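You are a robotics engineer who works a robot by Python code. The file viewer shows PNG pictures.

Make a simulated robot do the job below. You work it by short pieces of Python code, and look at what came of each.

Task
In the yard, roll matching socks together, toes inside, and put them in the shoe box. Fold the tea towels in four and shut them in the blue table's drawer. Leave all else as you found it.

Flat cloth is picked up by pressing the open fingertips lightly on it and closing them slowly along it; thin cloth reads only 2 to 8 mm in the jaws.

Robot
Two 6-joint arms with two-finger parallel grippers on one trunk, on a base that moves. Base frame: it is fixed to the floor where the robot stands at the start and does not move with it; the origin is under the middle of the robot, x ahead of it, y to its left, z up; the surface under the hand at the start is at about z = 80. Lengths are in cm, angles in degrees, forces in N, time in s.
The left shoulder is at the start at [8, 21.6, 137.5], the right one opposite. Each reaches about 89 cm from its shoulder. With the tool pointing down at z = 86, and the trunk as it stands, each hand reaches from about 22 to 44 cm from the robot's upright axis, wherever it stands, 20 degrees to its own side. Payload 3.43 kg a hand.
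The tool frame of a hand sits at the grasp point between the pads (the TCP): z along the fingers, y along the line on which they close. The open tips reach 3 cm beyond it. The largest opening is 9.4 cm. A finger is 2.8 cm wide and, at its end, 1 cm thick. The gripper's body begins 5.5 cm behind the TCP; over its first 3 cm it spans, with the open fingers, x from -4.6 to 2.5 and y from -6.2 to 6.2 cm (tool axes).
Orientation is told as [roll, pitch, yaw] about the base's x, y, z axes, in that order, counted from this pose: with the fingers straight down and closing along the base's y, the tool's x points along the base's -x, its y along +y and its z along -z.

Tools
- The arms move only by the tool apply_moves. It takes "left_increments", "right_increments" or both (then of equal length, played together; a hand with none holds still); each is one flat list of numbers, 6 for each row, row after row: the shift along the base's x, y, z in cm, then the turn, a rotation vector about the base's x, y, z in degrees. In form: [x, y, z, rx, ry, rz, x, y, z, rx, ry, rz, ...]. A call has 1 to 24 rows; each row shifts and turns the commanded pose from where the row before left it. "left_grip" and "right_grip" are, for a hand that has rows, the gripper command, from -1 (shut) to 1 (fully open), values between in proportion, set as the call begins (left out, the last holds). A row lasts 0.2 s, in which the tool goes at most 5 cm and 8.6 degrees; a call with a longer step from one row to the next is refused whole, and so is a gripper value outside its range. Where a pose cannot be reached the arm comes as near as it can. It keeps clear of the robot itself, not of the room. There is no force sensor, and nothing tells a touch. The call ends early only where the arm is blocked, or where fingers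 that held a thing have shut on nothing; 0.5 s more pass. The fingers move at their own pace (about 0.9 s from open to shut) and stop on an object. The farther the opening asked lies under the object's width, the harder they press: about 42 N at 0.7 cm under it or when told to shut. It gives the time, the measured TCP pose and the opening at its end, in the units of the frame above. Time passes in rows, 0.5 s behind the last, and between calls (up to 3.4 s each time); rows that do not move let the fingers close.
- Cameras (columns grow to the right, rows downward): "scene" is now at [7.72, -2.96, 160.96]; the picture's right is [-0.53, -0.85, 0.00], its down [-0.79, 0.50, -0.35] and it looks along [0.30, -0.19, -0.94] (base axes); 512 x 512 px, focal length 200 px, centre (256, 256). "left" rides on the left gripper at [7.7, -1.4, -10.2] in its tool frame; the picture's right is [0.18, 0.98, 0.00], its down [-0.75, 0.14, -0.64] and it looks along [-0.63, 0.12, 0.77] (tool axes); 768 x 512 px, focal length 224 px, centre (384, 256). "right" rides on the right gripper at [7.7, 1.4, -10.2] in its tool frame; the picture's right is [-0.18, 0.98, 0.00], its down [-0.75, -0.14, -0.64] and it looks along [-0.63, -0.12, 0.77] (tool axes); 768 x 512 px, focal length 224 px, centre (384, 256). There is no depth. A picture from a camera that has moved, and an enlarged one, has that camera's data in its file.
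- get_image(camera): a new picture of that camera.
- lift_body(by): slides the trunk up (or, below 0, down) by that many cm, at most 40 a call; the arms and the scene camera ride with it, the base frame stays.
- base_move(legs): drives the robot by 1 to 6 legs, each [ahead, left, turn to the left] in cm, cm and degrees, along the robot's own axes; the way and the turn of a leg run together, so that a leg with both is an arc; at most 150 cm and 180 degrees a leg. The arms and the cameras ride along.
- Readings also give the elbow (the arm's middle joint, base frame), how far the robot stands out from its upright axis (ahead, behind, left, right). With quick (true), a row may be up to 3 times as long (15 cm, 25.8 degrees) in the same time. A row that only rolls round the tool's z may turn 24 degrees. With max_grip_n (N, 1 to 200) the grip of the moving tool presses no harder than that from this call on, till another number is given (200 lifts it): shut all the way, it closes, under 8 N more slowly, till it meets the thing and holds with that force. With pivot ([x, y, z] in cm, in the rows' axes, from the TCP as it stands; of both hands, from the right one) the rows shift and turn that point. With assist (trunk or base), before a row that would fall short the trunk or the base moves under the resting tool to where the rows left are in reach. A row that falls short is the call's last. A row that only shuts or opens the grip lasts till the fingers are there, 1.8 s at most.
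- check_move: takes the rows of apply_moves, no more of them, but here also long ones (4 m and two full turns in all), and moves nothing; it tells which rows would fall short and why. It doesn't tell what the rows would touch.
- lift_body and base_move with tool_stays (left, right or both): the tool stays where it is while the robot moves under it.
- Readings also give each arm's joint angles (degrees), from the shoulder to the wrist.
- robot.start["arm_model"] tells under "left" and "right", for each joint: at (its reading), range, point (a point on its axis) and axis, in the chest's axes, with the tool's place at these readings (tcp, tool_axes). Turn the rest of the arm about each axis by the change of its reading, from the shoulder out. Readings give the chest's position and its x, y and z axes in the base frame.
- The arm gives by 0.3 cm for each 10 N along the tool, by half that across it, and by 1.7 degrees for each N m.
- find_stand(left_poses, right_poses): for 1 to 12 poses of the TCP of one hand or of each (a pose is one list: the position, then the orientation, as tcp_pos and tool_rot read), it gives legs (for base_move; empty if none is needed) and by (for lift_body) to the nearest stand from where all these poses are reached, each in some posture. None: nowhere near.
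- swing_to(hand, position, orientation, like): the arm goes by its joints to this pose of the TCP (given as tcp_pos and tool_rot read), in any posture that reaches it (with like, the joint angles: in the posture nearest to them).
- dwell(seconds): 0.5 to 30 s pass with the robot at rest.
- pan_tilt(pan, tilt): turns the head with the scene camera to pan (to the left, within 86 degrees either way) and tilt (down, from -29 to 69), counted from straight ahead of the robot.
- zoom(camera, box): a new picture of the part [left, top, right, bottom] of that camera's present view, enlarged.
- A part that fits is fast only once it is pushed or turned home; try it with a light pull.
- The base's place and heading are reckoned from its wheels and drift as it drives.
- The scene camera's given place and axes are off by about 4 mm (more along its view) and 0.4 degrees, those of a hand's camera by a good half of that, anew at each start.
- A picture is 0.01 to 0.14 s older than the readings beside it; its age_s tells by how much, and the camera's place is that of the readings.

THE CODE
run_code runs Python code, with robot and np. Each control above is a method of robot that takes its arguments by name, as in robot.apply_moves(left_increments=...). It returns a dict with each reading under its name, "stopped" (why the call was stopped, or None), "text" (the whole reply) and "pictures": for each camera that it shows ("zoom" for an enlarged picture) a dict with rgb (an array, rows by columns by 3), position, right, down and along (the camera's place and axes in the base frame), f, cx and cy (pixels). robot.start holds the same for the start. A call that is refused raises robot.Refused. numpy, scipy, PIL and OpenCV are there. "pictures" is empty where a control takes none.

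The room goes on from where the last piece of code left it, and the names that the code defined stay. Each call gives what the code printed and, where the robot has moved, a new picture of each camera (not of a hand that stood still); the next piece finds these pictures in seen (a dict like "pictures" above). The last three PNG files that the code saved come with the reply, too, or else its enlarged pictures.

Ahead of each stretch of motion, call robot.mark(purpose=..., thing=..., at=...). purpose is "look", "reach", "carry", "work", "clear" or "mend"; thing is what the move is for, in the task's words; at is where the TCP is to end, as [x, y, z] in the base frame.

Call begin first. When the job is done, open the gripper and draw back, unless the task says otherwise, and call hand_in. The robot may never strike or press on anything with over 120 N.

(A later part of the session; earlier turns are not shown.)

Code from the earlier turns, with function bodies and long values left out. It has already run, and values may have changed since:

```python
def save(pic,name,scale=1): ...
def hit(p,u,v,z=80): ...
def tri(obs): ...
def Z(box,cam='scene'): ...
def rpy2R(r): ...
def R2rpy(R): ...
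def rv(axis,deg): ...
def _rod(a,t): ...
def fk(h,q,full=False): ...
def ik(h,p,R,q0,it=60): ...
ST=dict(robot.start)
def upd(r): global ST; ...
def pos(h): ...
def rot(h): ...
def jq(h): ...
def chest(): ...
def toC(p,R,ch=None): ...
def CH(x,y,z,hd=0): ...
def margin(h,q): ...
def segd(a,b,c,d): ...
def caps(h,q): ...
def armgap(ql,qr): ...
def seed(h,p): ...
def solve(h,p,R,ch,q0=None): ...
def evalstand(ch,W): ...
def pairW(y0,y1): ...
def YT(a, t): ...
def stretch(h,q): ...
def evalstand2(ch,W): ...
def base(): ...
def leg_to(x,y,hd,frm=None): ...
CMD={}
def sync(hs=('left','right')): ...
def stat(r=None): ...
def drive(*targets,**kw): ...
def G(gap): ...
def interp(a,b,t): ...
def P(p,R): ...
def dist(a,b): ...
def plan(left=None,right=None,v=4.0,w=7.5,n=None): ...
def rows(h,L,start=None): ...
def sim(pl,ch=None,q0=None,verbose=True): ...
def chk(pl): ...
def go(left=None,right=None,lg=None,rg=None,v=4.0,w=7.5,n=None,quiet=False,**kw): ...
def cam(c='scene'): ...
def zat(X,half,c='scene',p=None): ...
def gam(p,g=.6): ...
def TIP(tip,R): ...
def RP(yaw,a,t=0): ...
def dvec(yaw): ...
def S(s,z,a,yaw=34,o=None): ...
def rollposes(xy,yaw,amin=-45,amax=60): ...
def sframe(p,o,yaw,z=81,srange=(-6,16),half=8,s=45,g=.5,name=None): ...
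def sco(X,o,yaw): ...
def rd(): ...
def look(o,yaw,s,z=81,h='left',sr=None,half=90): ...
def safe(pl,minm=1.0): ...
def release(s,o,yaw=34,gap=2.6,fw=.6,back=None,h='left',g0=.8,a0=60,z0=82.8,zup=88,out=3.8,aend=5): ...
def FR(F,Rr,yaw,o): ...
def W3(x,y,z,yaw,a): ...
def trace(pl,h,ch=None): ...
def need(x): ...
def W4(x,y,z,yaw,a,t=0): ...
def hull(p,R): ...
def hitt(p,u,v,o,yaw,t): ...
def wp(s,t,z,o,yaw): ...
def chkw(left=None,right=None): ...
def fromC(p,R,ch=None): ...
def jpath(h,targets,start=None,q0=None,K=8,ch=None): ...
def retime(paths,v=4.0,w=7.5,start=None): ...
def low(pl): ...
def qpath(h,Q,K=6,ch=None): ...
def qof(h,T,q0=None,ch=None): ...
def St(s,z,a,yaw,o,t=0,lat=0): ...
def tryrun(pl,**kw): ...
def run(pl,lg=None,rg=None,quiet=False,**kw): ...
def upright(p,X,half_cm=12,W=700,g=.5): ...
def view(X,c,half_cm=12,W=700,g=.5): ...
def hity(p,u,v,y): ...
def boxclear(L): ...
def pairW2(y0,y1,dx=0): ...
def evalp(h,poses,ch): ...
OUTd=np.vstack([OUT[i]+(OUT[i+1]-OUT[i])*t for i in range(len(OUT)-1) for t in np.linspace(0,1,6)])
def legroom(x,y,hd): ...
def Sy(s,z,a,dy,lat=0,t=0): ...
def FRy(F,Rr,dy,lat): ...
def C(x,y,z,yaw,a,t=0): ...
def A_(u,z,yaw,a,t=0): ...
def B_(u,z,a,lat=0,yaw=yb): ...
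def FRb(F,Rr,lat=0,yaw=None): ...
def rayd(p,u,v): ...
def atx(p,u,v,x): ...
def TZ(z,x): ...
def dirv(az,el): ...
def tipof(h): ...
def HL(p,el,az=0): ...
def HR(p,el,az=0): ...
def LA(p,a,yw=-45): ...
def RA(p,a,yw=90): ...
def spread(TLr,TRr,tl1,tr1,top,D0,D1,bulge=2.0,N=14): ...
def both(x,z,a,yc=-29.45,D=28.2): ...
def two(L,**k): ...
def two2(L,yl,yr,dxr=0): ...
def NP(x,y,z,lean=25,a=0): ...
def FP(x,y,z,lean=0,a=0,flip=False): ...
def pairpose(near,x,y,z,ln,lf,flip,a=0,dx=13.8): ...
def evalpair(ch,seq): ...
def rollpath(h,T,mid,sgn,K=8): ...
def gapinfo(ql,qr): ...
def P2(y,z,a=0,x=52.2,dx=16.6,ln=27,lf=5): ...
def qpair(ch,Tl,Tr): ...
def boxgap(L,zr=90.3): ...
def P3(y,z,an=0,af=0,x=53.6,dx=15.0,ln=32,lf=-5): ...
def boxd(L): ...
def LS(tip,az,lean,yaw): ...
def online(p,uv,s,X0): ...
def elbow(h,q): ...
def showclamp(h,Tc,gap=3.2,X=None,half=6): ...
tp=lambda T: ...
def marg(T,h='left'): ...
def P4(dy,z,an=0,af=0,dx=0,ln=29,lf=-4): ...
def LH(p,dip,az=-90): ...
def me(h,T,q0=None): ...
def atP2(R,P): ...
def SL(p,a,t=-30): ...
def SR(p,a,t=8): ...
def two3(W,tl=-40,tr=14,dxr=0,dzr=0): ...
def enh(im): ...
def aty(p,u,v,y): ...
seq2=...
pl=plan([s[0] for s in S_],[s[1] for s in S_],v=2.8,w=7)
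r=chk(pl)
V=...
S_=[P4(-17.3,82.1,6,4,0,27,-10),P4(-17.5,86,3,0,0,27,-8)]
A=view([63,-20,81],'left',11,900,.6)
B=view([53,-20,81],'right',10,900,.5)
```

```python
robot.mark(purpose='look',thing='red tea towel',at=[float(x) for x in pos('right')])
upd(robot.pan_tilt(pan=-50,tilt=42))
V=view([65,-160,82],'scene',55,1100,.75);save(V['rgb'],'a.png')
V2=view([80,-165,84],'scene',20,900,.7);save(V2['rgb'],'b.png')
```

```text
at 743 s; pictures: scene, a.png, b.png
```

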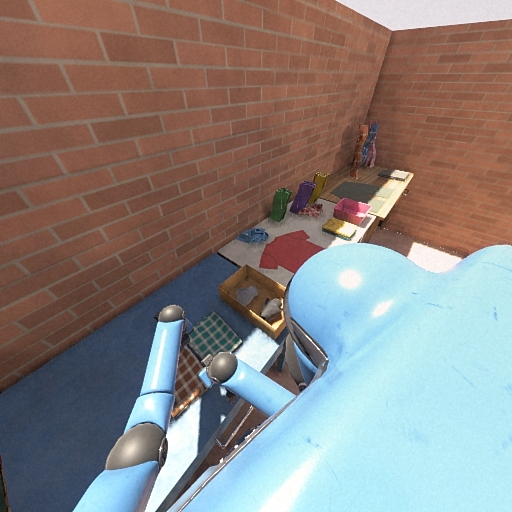

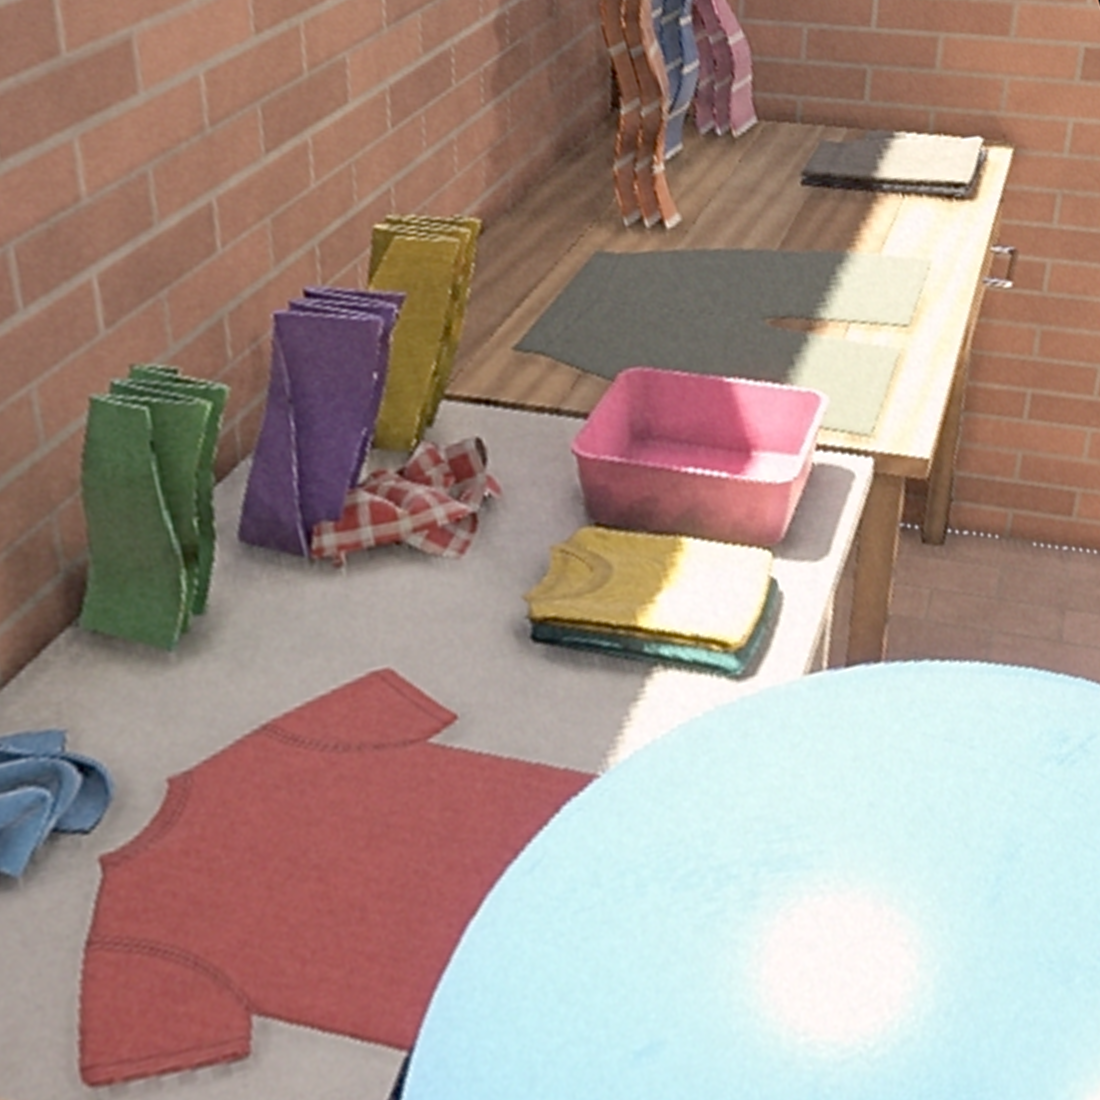

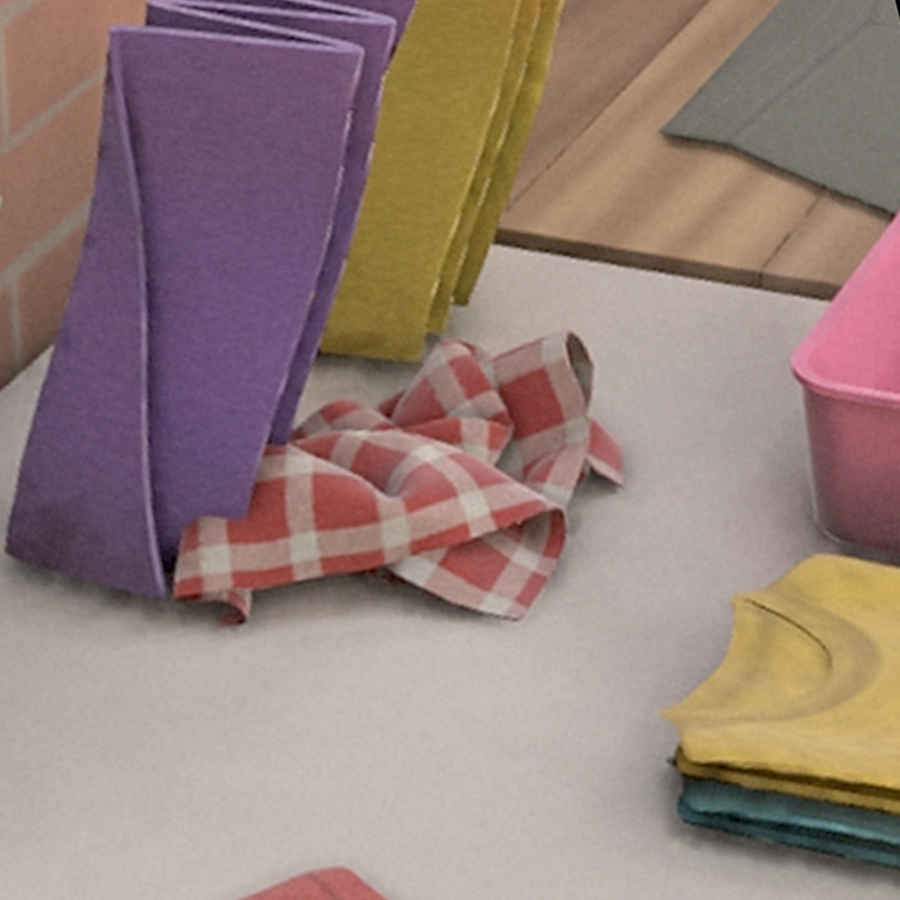

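```python
for uv in((520,617),(178,597),(623,486),(240,622),(165,597),(8,550)): print(uv,hit(V2,*uv,82.3).round(1))
for uv in((874,458),(820,655),(440,400),(600,540),(780,545),(532,645),(745,678)): print('V',uv,hit(V,*uv,82).round(1))
print([ (y,legroom(x,y,0)) for x,y in((11.5,-13),(9,-30),(7,-45),(5,-60),(5,-77),(5,-100),(7,-110),(9,-125),(11,-140))])
print(OUTd.min(0),OUTd.max(0),{k:v for k,v in ST.items() if 'out' in k or 'stand' in k})
```

```text
(520, 617) [  72.8 -155.1   82.3]
(178, 597) [  86.8 -151.2   82.3]
(623, 486) [  72.8 -167.7   82.3]
(240, 622) [  83.5 -150.3   82.3]
(165, 597) [  87.3 -151.    82.3]
(8, 550) [  95.4 -152.1   82.3]
V (874, 458) [  37.1 -190.4   82. ]
V (820, 655) [  36.  -149.2   82. ]
V (440, 400) [  88.2 -190.1   82. ]
V (600, 540) [  60.8 -163.5   82. ]
V (780, 545) [  43.3 -168.    82. ]
V (532, 645) [  61.3 -142.9   82. ]
V (745, 678) [  41.7 -143.5   82. ]
[(-13, np.float64(8.8)), (-30, np.float64(16.7)), (-45, np.float64(7.8)), (-60, np.float64(6.0)), (-77, np.float64(6.0)), (-100, np.float64(7.0)), (-110, np.float64(8.8)), (-125, np.float64(18.3)), (-140, np.float64(31.2))]
[-25. -29.] [25.5 29. ] {'stands out': [62.0, 40.0, 34.0, 37.0], "left joints allow a turn about the tool's z of": [30.0, -310.0], "right joints allow a turn about the tool's z of": [150.0, -180.0]}
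at 743 s; pictures: none, as the robot has not moved
```

```python
def room2(x,y,hd=0):
    Pp=OUTd@rv([0,0,1],hd)[:2,:2].T+[x,y];x0,x1,y0,y1=36,42,-200,-184
    return round(np.hypot(np.maximum(0,np.maximum(x0-Pp[:,0],Pp[:,0]-x1)),np.maximum(0,np.maximum(y0-Pp[:,1],Pp[:,1]-y1))).min(),1)
print([(x,y,room2(x,y)) for x in(12,14) for y in(-148,-152,-156)])
ch=chest()
Lt=LA([63,-4,103],8,-90);Rt=TIP([52,-38,108],YT(48,45))
pl=retime(plan([TIP([65,-20,93],YT(-150,-3)),Lt],[TIP([50,-33,96],YT(15,32)),Rt],v=1,w=2),v=4.5,w=8.4);sim(pl);r=chk(pl)
```

```text
[(12, -148, np.float64(10.6)), (12, -152, np.float64(7.4)), (12, -156, np.float64(4.2)), (14, -148, np.float64(9.4)), (14, -152, np.float64(6.2)), (14, -156, np.float64(3.0))]
sim rows 11 {'left': 'err 5.9 margin 0 step 8 q [ -17   21  113   -3 -115  -74]', 'right': 'err 2.2 margin 0 step 9 q [  37   -2  140   54 -115  -49]'} armgap 8.4
check: left hand would fall short: row 7, 8, 9, 10, 11 (row 7: joint 5 at its end (1 is at the shoulder); short by 1.0 cm and 3.0 degrees; the last pose is in reach with the trunk moved by 10.0 cm; with assist the robot looks for a place from which the rows are in reach)
right hand would fall short: row 11 (row 11: joint 5 at its end (1 is at the shoulder); short by 1.9 cm and 5.0 degrees; the last pose is in reach with the trunk moved by 5.0 cm; with assist the robot looks for a place from which the rows are in reach)
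at 743 s; pictures: scene
```

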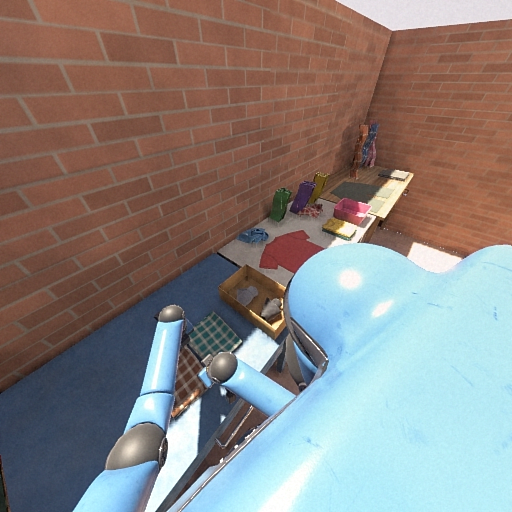

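```python
Lt=LA([66,-8,101],22,-90);Rt=TIP([58,-40,111],YT(35,80))
pl=retime(plan([TIP([65.5,-22,92],YT(-150,-5)),Lt],[TIP([51,-33,96],YT(12,42)),Rt],v=1,w=2),v=4.5,w=8.4);sim(pl);r=chk(pl)
if 'every row' in r['text']:
    robot.mark(purpose='clear',thing='brown tea towel',at=[float(x) for x in Lt[0]])
    run(pl)
    upd(robot.pan_tilt(pan=0,tilt=48))
    V=view([59,-28,81],'scene',24,1000,.6);save(V['rgb'],'a.png')
```

```text
sim rows 12 {'left': 'err 0.0 margin 7 step 7 q [ -24   17  112   -9 -108  -71]', 'right': 'err 0.0 margin 7 step 10 q [ 44 -10 129  76 -85 -60]'} armgap 8.3
check: right hand would fall short: row 6, 7, 8, 9, 10, 11, 12 (row 6: the arm would meet the robot's body; short by 1.4 cm and 4.0 degrees; another posture of the arm reaches the last pose; with assist the robot looks for a place from which the rows are in reach)
at 743 s; pictures: scene
```

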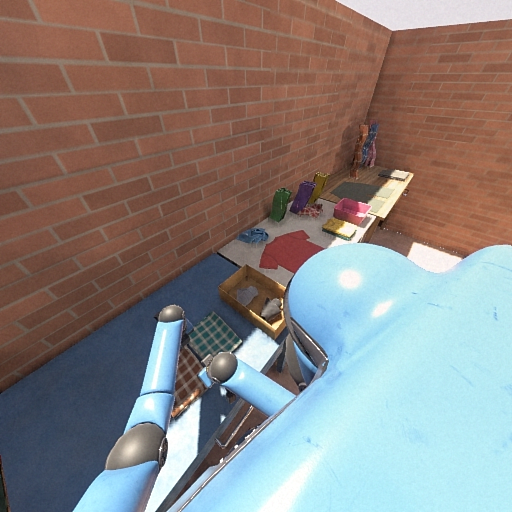

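```python
Rt=TIP([66,-36,110],YT(25,72))
pl=retime(plan([TIP([65.5,-21,92],YT(-150,-5)),Lt],[TIP([54,-33,95],YT(10,38)),Rt],v=1,w=2),v=4.5,w=8.4);sim(pl);r=chk(pl)
if 'every row' in r['text']:
    robot.mark(purpose='clear',thing='brown tea towel',at=[float(x) for x in Lt[0]])
    run(pl)
    upd(robot.pan_tilt(pan=0,tilt=48))
    V=view([59,-28,81],'scene',24,1000,.6);save(V['rgb'],'a.png')
```

```text
sim rows 12 {'left': 'err 0.0 margin 7 step 6 q [ -24   17  112   -9 -108  -71]', 'right': 'err 0.0 margin 11 step 7 q [ 23  -7 129  49 -68 -42]'} armgap 7.7
check: every row is in reach
t=745.9 base [11.5, -13.34, 0.1] chestz 139.5
 l [64.68, -7.96, 103.81] [22.1, -0.2, -89.9] gap 1.65 q [-24, 16, 113, -9, -108, -70]
 r [63.27, -37.28, 110.95] [0.3, -71.7, 24.4] gap 1.76 q [23, -7, 130, 49, -69, -41]
at 747 s; pictures: scene, right, left, a.png
```

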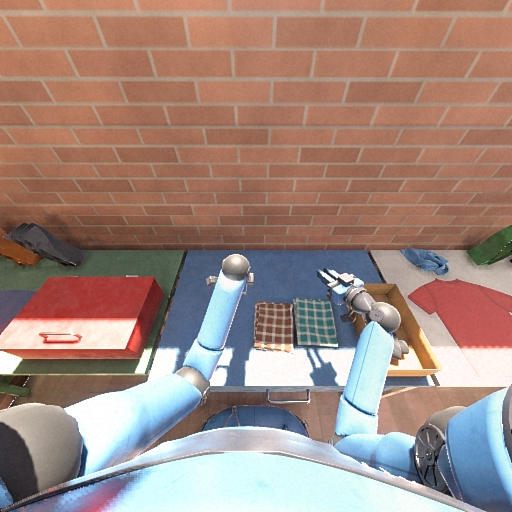

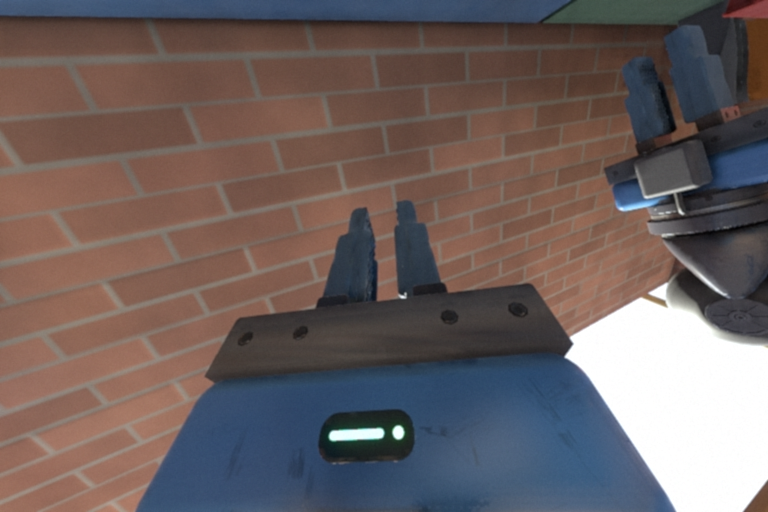

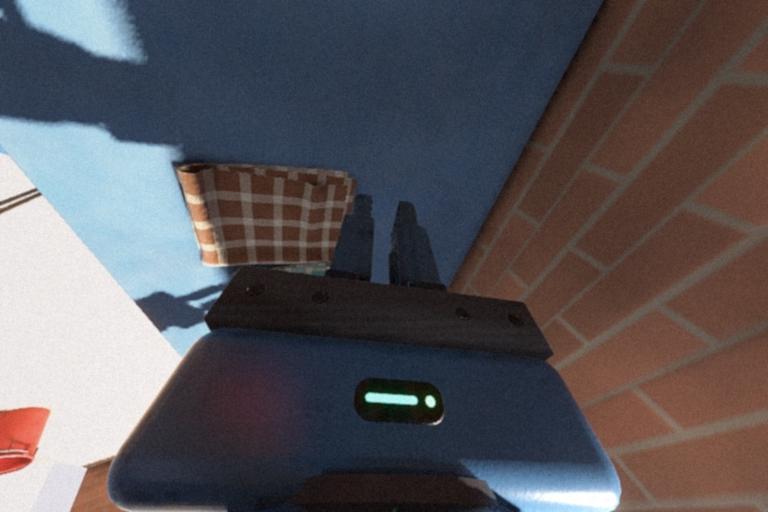

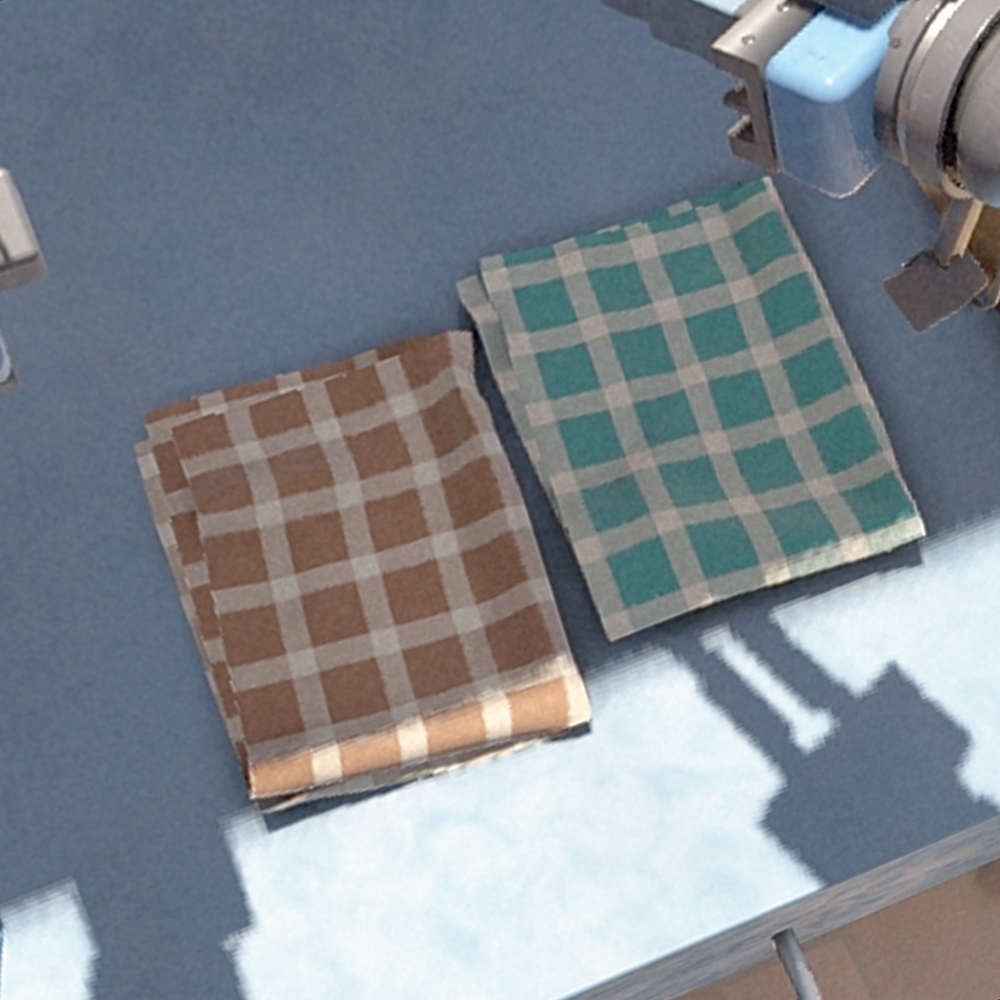

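```python
sl=seen['left']
for uv,z in(((20,415),0),((35,440),0),((15,460),25),((60,470),0),((80,465),0),((100,462),0)): print(uv,hit(sl,*uv,z).round(0))
print({k:ST[k] for k in ST if 'elbow' in k})
z_=Z([0,150,300,512],'left');save(gam(z_['rgb'],.9),'a.png')
```

```text
(20, 415) [-104. -207.    0.]
(35, 440) [-119. -246.    0.]
(15, 460) [ -96. -210.   25.]
(60, 470) [-141. -317.    0.]
(80, 465) [-131. -321.    0.]
(100, 462) [-122. -330.    0.]
{'left_elbow': [32.3, 3.0, 105.8], 'right_elbow': [19.2, -34.3, 103.1]}
at 747 s; pictures: a.png
```

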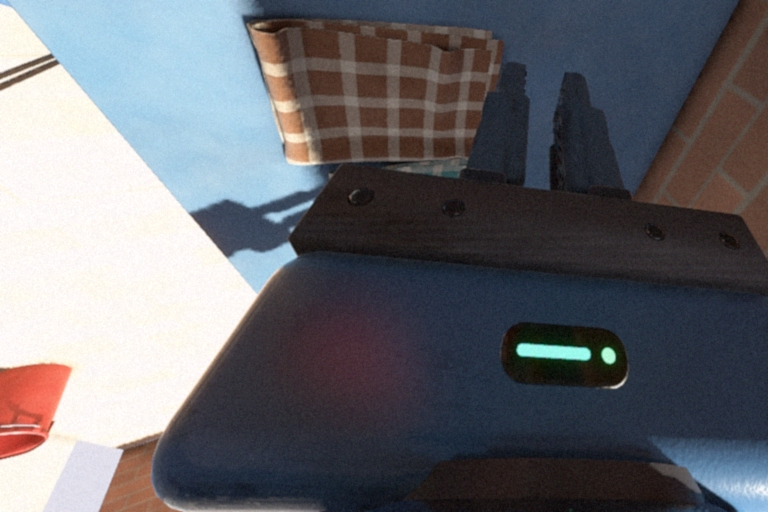

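```python
robot.mark(purpose='reach',thing='red tea towel',at=[64.5,-144.6,103.8])
drive((4,-52,0),(3.5,-103,0),(11.5,-150,0))
V=view([78,-162,84],'scene',20,1000,.7);save(V['rgb'],'a.png')
A=view([77,-159,84],'left',14,900,.6);save(A['rgb'],'b.png')
```

```text
t=756.2 base [10.02, -147.94, -1.6] chestz 139.5
 l [63.16, -143.86, 103.8] [22.1, -0.1, -91.4] gap 1.65 q [-24, 16, 112, -9, -108, -70]
 r [60.95, -173.1, 111.0] [-0.8, -72.0, 24.3] gap 1.76 q [23, -7, 130, 49, -68, -42]
at 756 s; pictures: scene, right, left, a.png, b.png
```

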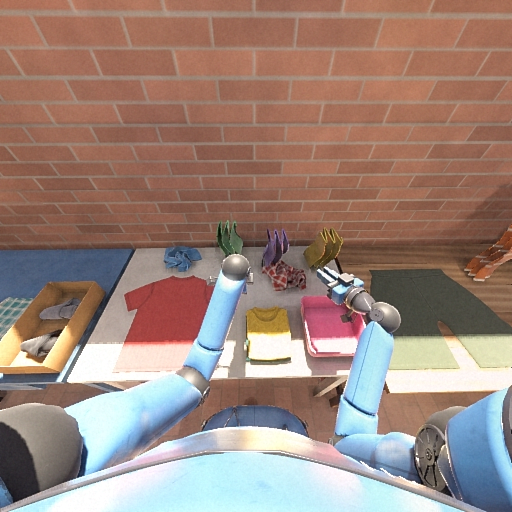

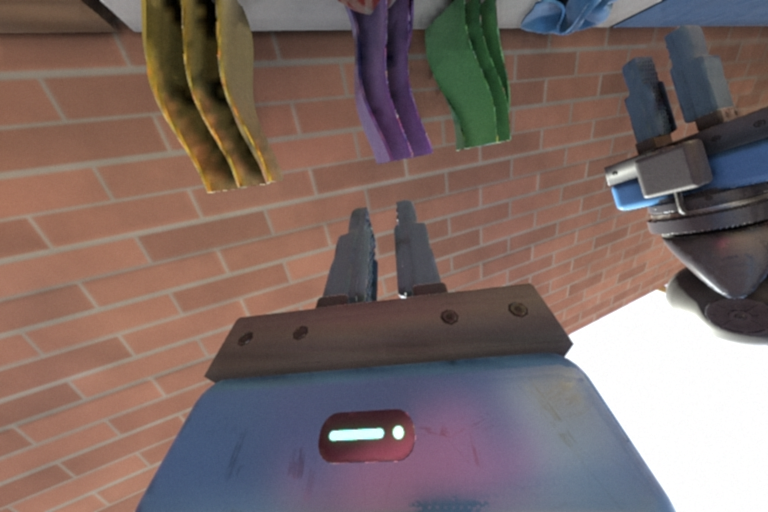

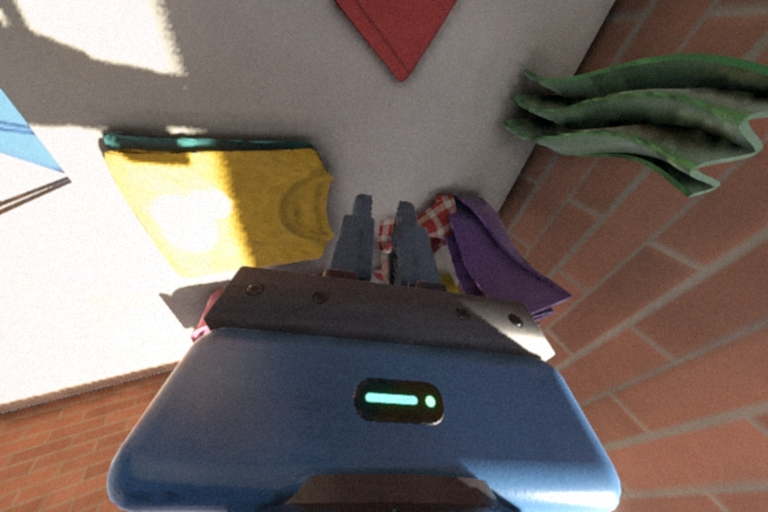

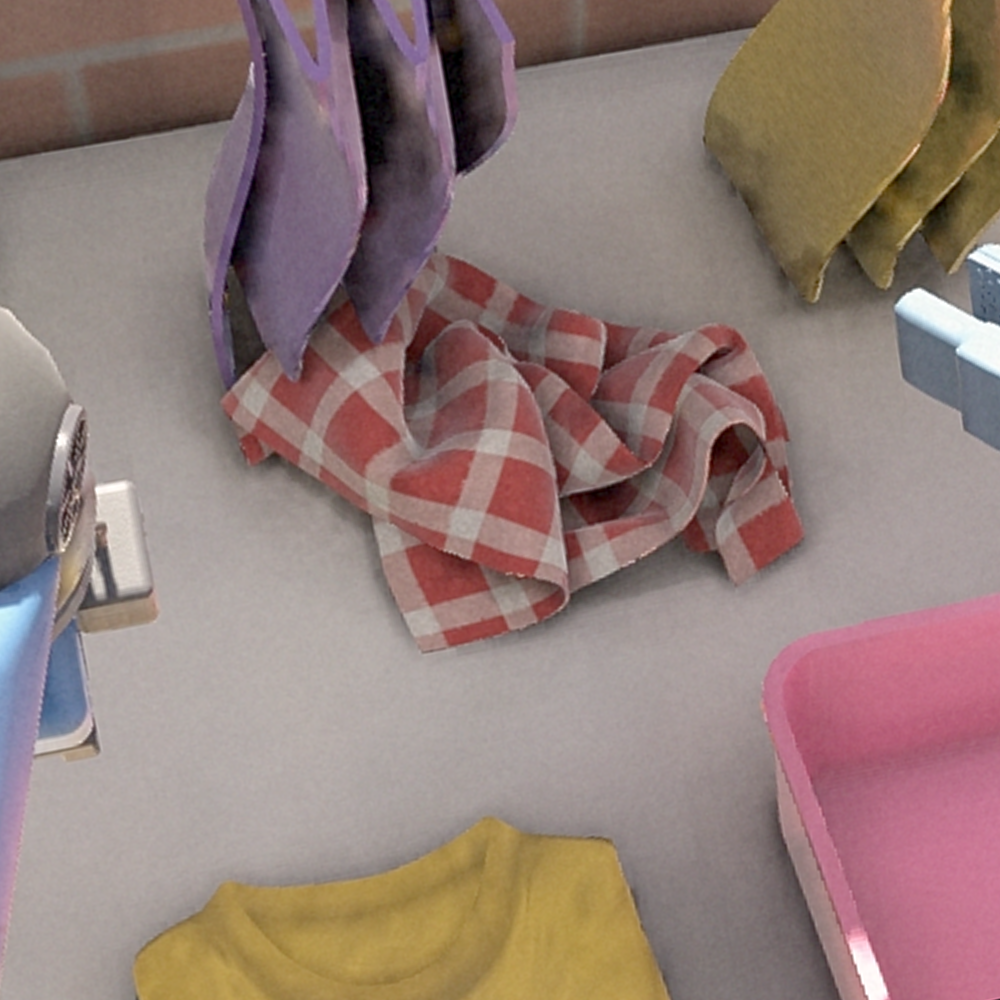

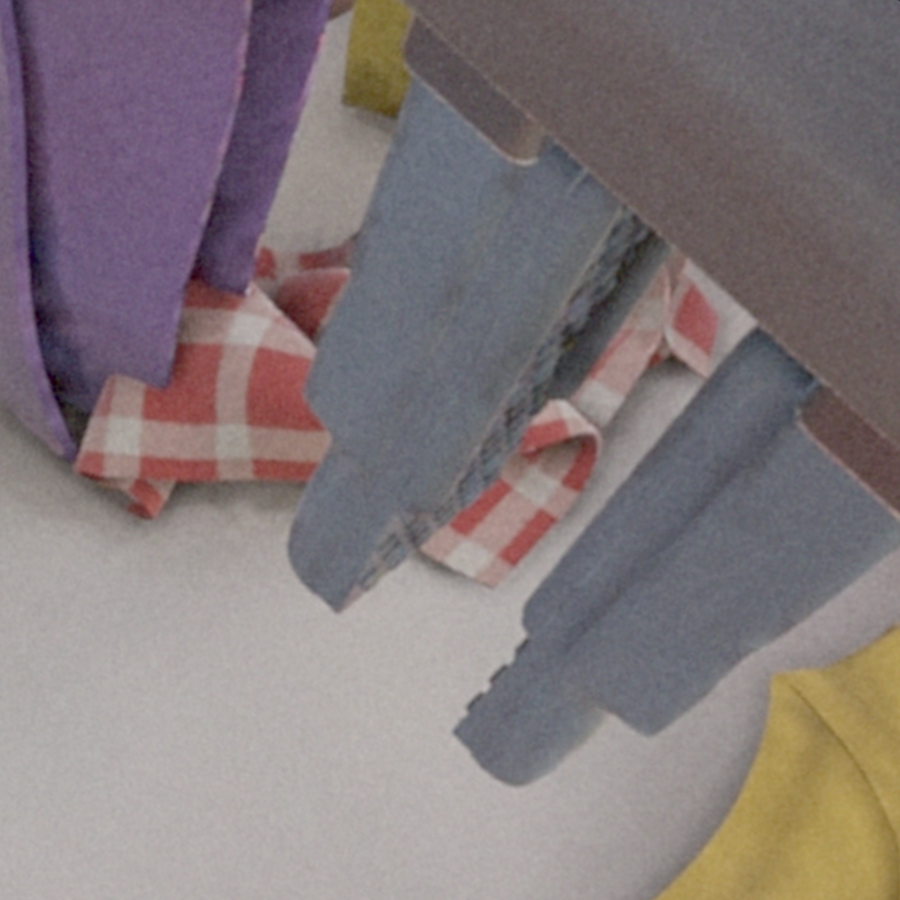

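```python
V=view([74,-157,83],'scene',7,900,.7);A=view([74,-157,83],'left',7,900,.55);save(np.hstack([V['rgb'],A['rgb']]),'a.png')
```

```text
at 756 s; pictures: a.png
```

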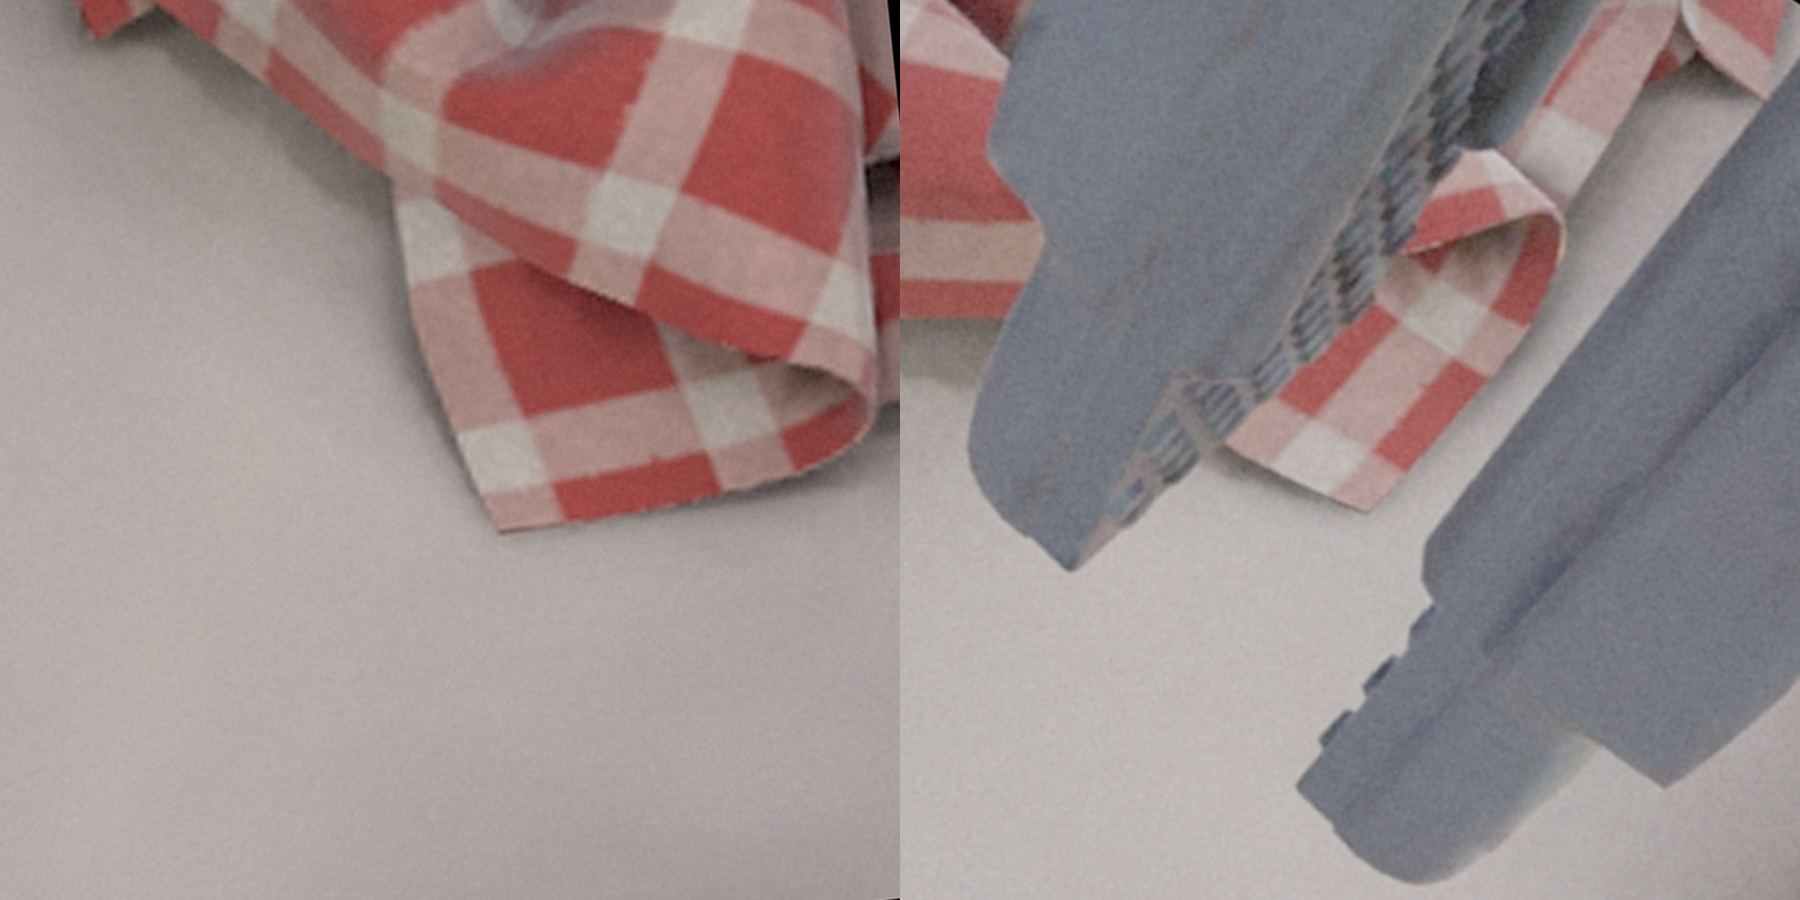

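```python
for k,(a,b) in {'corner':((499,532),(467,512)),'sh1':((566,522),(507,472)),'sh2':((722,490),(585,375)),'sh3':((797,470),(628,322)),'lh1':((458,432),(370,472)),'c':((528,415),(412,417)),'top':((792,357),(607,218)),'top2':((385,175),(30,318))}.items():
    X,e=tri([(V,*a),(A,*b)]);print(k,X.round(2),e)
S=seen['scene'];sl=seen['left']
V3=view([66,-135,82],'scene',10,800,.7);A3=view([66,-135,82],'left',10,800,.6);save(np.hstack([V3['rgb'],A3['rgb']]),'b.png')
V4=view([60,-155,85],'scene',10,800,.7);A4=view([60,-155,85],'left',10,800,.6);save(np.hstack([V4['rgb'],A4['rgb']]),'c.png')
```

```text
corner [  74.17 -157.83   80.41] [0.15, 0.15]
sh1 [  74.14 -158.9    80.46] [0.15, 0.15]
sh2 [  74.31 -161.47   80.5 ] [0.18, 0.18]
sh3 [  74.25 -162.66   80.87] [0.18, 0.18]
lh1 [  75.96 -157.47   80.59] [0.08, 0.08]
c [  75.91 -158.6    80.95] [0.13, 0.13]
top [  74.81 -162.58   83.16] [0.11, 0.11]
top2 [  82.86 -157.24   79.5 ] [0.85, 0.85]
at 756 s; pictures: b.png, c.png
```

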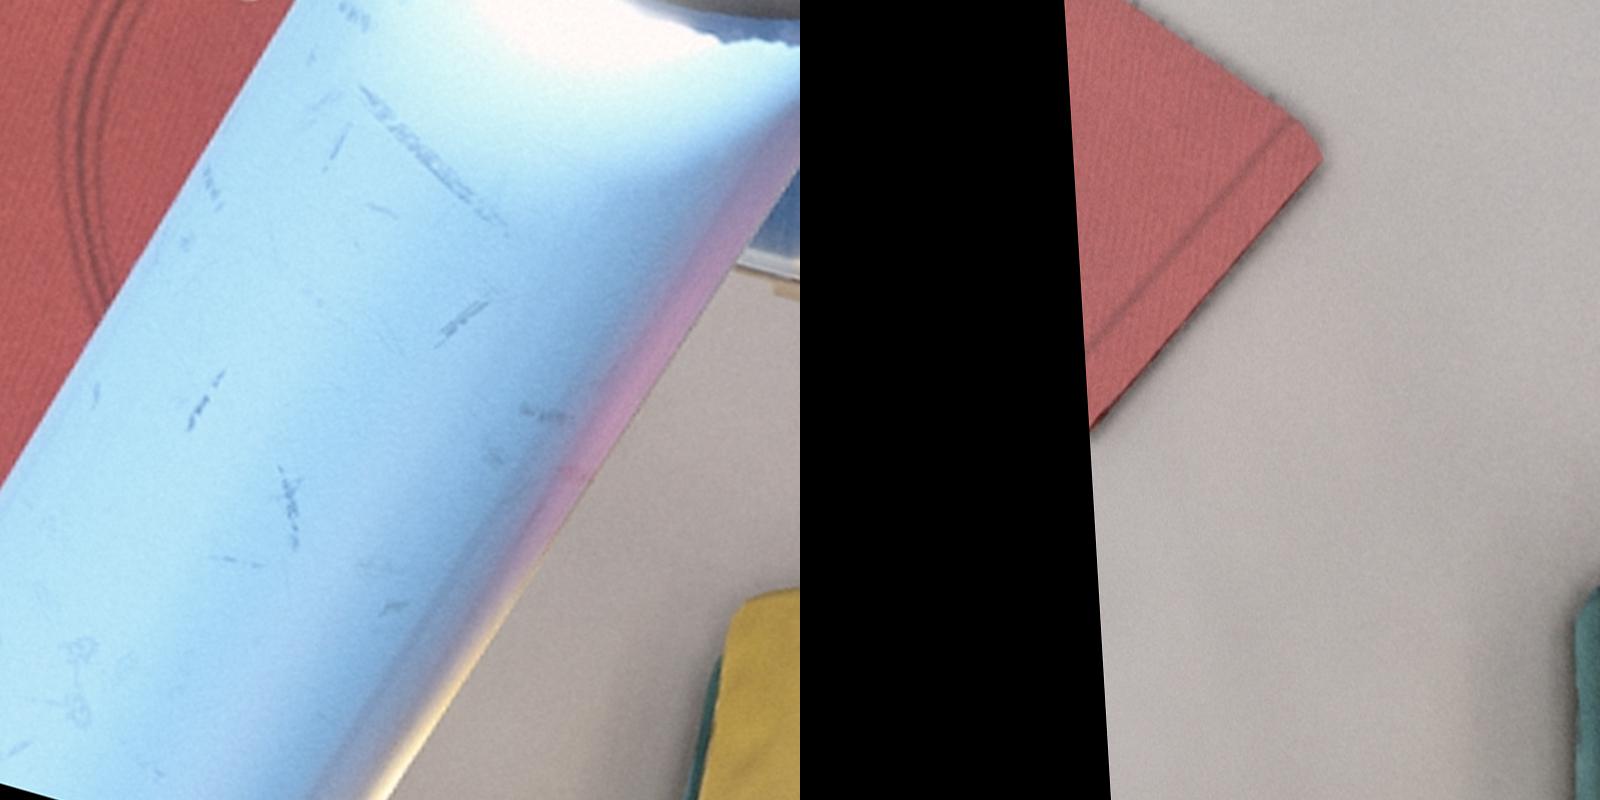

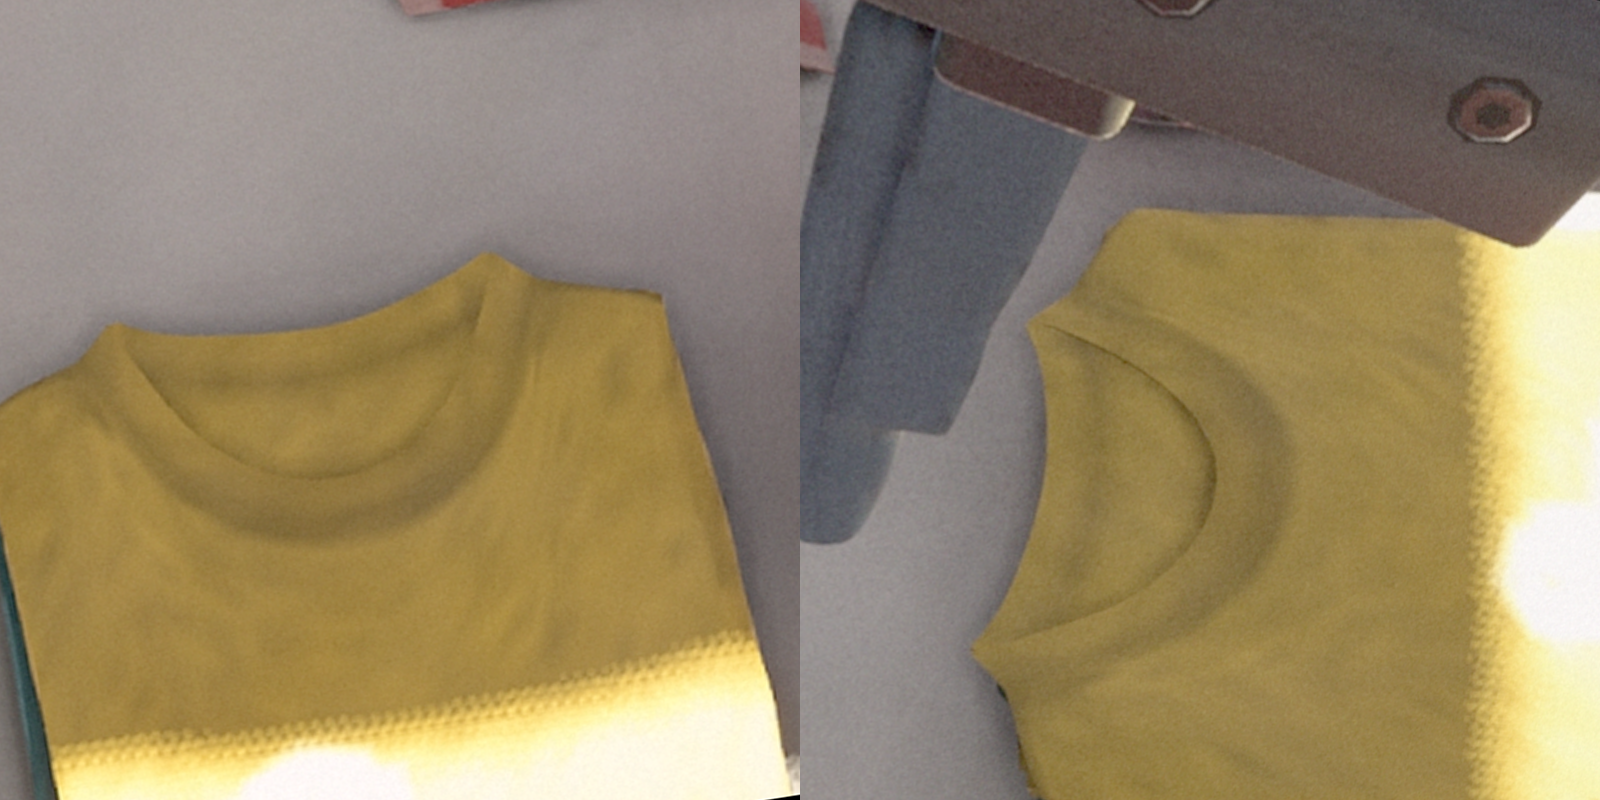

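```python
print(tri([(V4,115,323),(A4,172,650)]),tri([(V4,490,253),(A4,228,323)]))
O=view([38,-175,70],'scene',32,900,.7);save(O['rgb'],'a.png')
for uv in((100,380),(240,378),(345,376)): print(hit(seen['scene'],*uv,80).round(1))
def chest_at(x,y,hd,z=139.5): 
    R=rv([0,0,1],hd);return (np.array([x,y,z])+R@[.3,0,0],R)
Tg=TIP([75,-158.6,79.8],YT(-88,0));ch0=ch
for st in((13,-153,-10),(13,-155,-10),(13,-153,-14),(13.5,-155,-5),(12,-153,-18)):
    ch=chest_at(*st);print(st,room2(*st),me('left',Tg))
ch=chest()
```

```text
(array([  64.62742348, -148.45464068,   83.17961787]), [0.22, 0.22]) (array([  64.96182918, -158.37709562,   83.00626045]), [0.21, 0.21])
[ 37.7 -90.7  80. ]
[  37.2 -142.3   80. ]
[  36.9 -181.4   80. ]
(13, -153, -10) 6.8 (0.0, array([-17.,  40.,  37.,  -0., -77., -61.]))
(13, -155, -10) 5.5 (0.0, array([-15.,  37.,  42.,  -0., -79., -63.]))
(13, -153, -14) 7.3 (0.0, array([-13.,  35.,  46.,  -0., -81., -61.]))
(13.5, -155, -5) 4.4 (0.0, array([-20.,  43.,  32.,  -0., -75., -63.]))
(12, -153, -18) 8.7 (0.0, array([ -8.,  33.,  49.,  -0., -82., -62.]))
at 756 s; pictures: a.png
```

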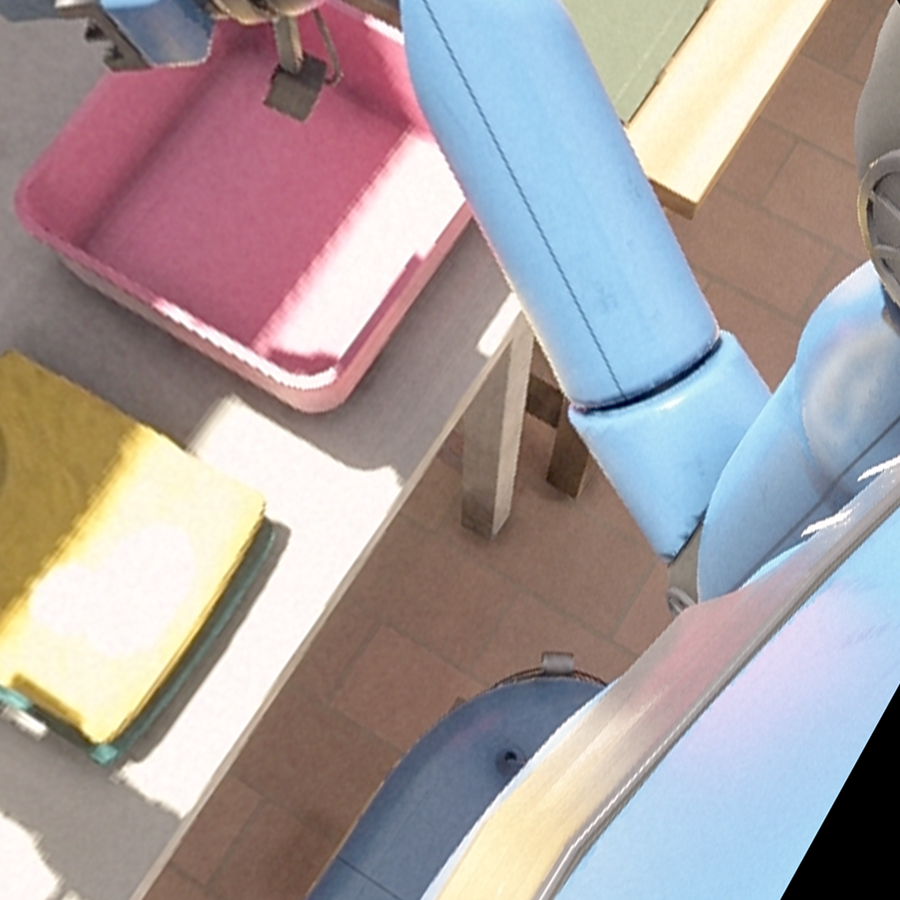

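```python
print('leg',hit(O,490,540,0).round(1),hit(O,462,522,0).round(1))
robot.mark(purpose='reach',thing='red tea towel',at=[75,-158.6,86])
drive((13,-154,-12));ch=chest()
Th=TIP([74.3,-158.4,84.6],YT(-87,0))
pl=retime(plan([TIP([72,-158.5,92],YT(-90,0)),Th],v=1,w=2),v=4,w=8);sim(pl);r=chk(pl)
if 'every row' in r['text']:
    run(pl,lg=3.8)
    V=view([75,-159,81.5],'scene',6,900,.7);A=view([75,-159,81.5],'left',6,900,.55);save(np.hstack([V['rgb'],A['rgb']]),'a.png')
```

```text
leg [  40.3 -187.8   -0. ] [  44.4 -188.     0. ]
t=757.9 base [12.44, -153.75, -11.9] chestz 139.5
 l [65.94, -159.95, 103.78] [22.1, 0.1, -101.9] gap 1.65 q [-24, 16, 112, -9, -108, -70]
 r [58.43, -188.31, 110.88] [-0.2, -72.0, 13.2] gap 1.76 q [23, -7, 130, 49, -68, -42]
sim rows 6 {'left': 'err 0.0 margin 6 step 10 q [-14  33  59   0 -91 -61]'} armgap 21.4
check: every row is in reach
t=759.7 base [12.7, -153.71, -11.6] chestz 139.5
 l [74.23, -158.2, 87.63] [0.0, 0.0, -87.2] gap 3.85 q [-14, 33, 59, 0, -92, -61]
 r [58.4, -188.08, 110.94] [-0.5, -72.0, 13.5] gap 1.76 q [23, -7, 130, 49, -68, -42]
at 760 s; pictures: scene, right, left, a.png
```

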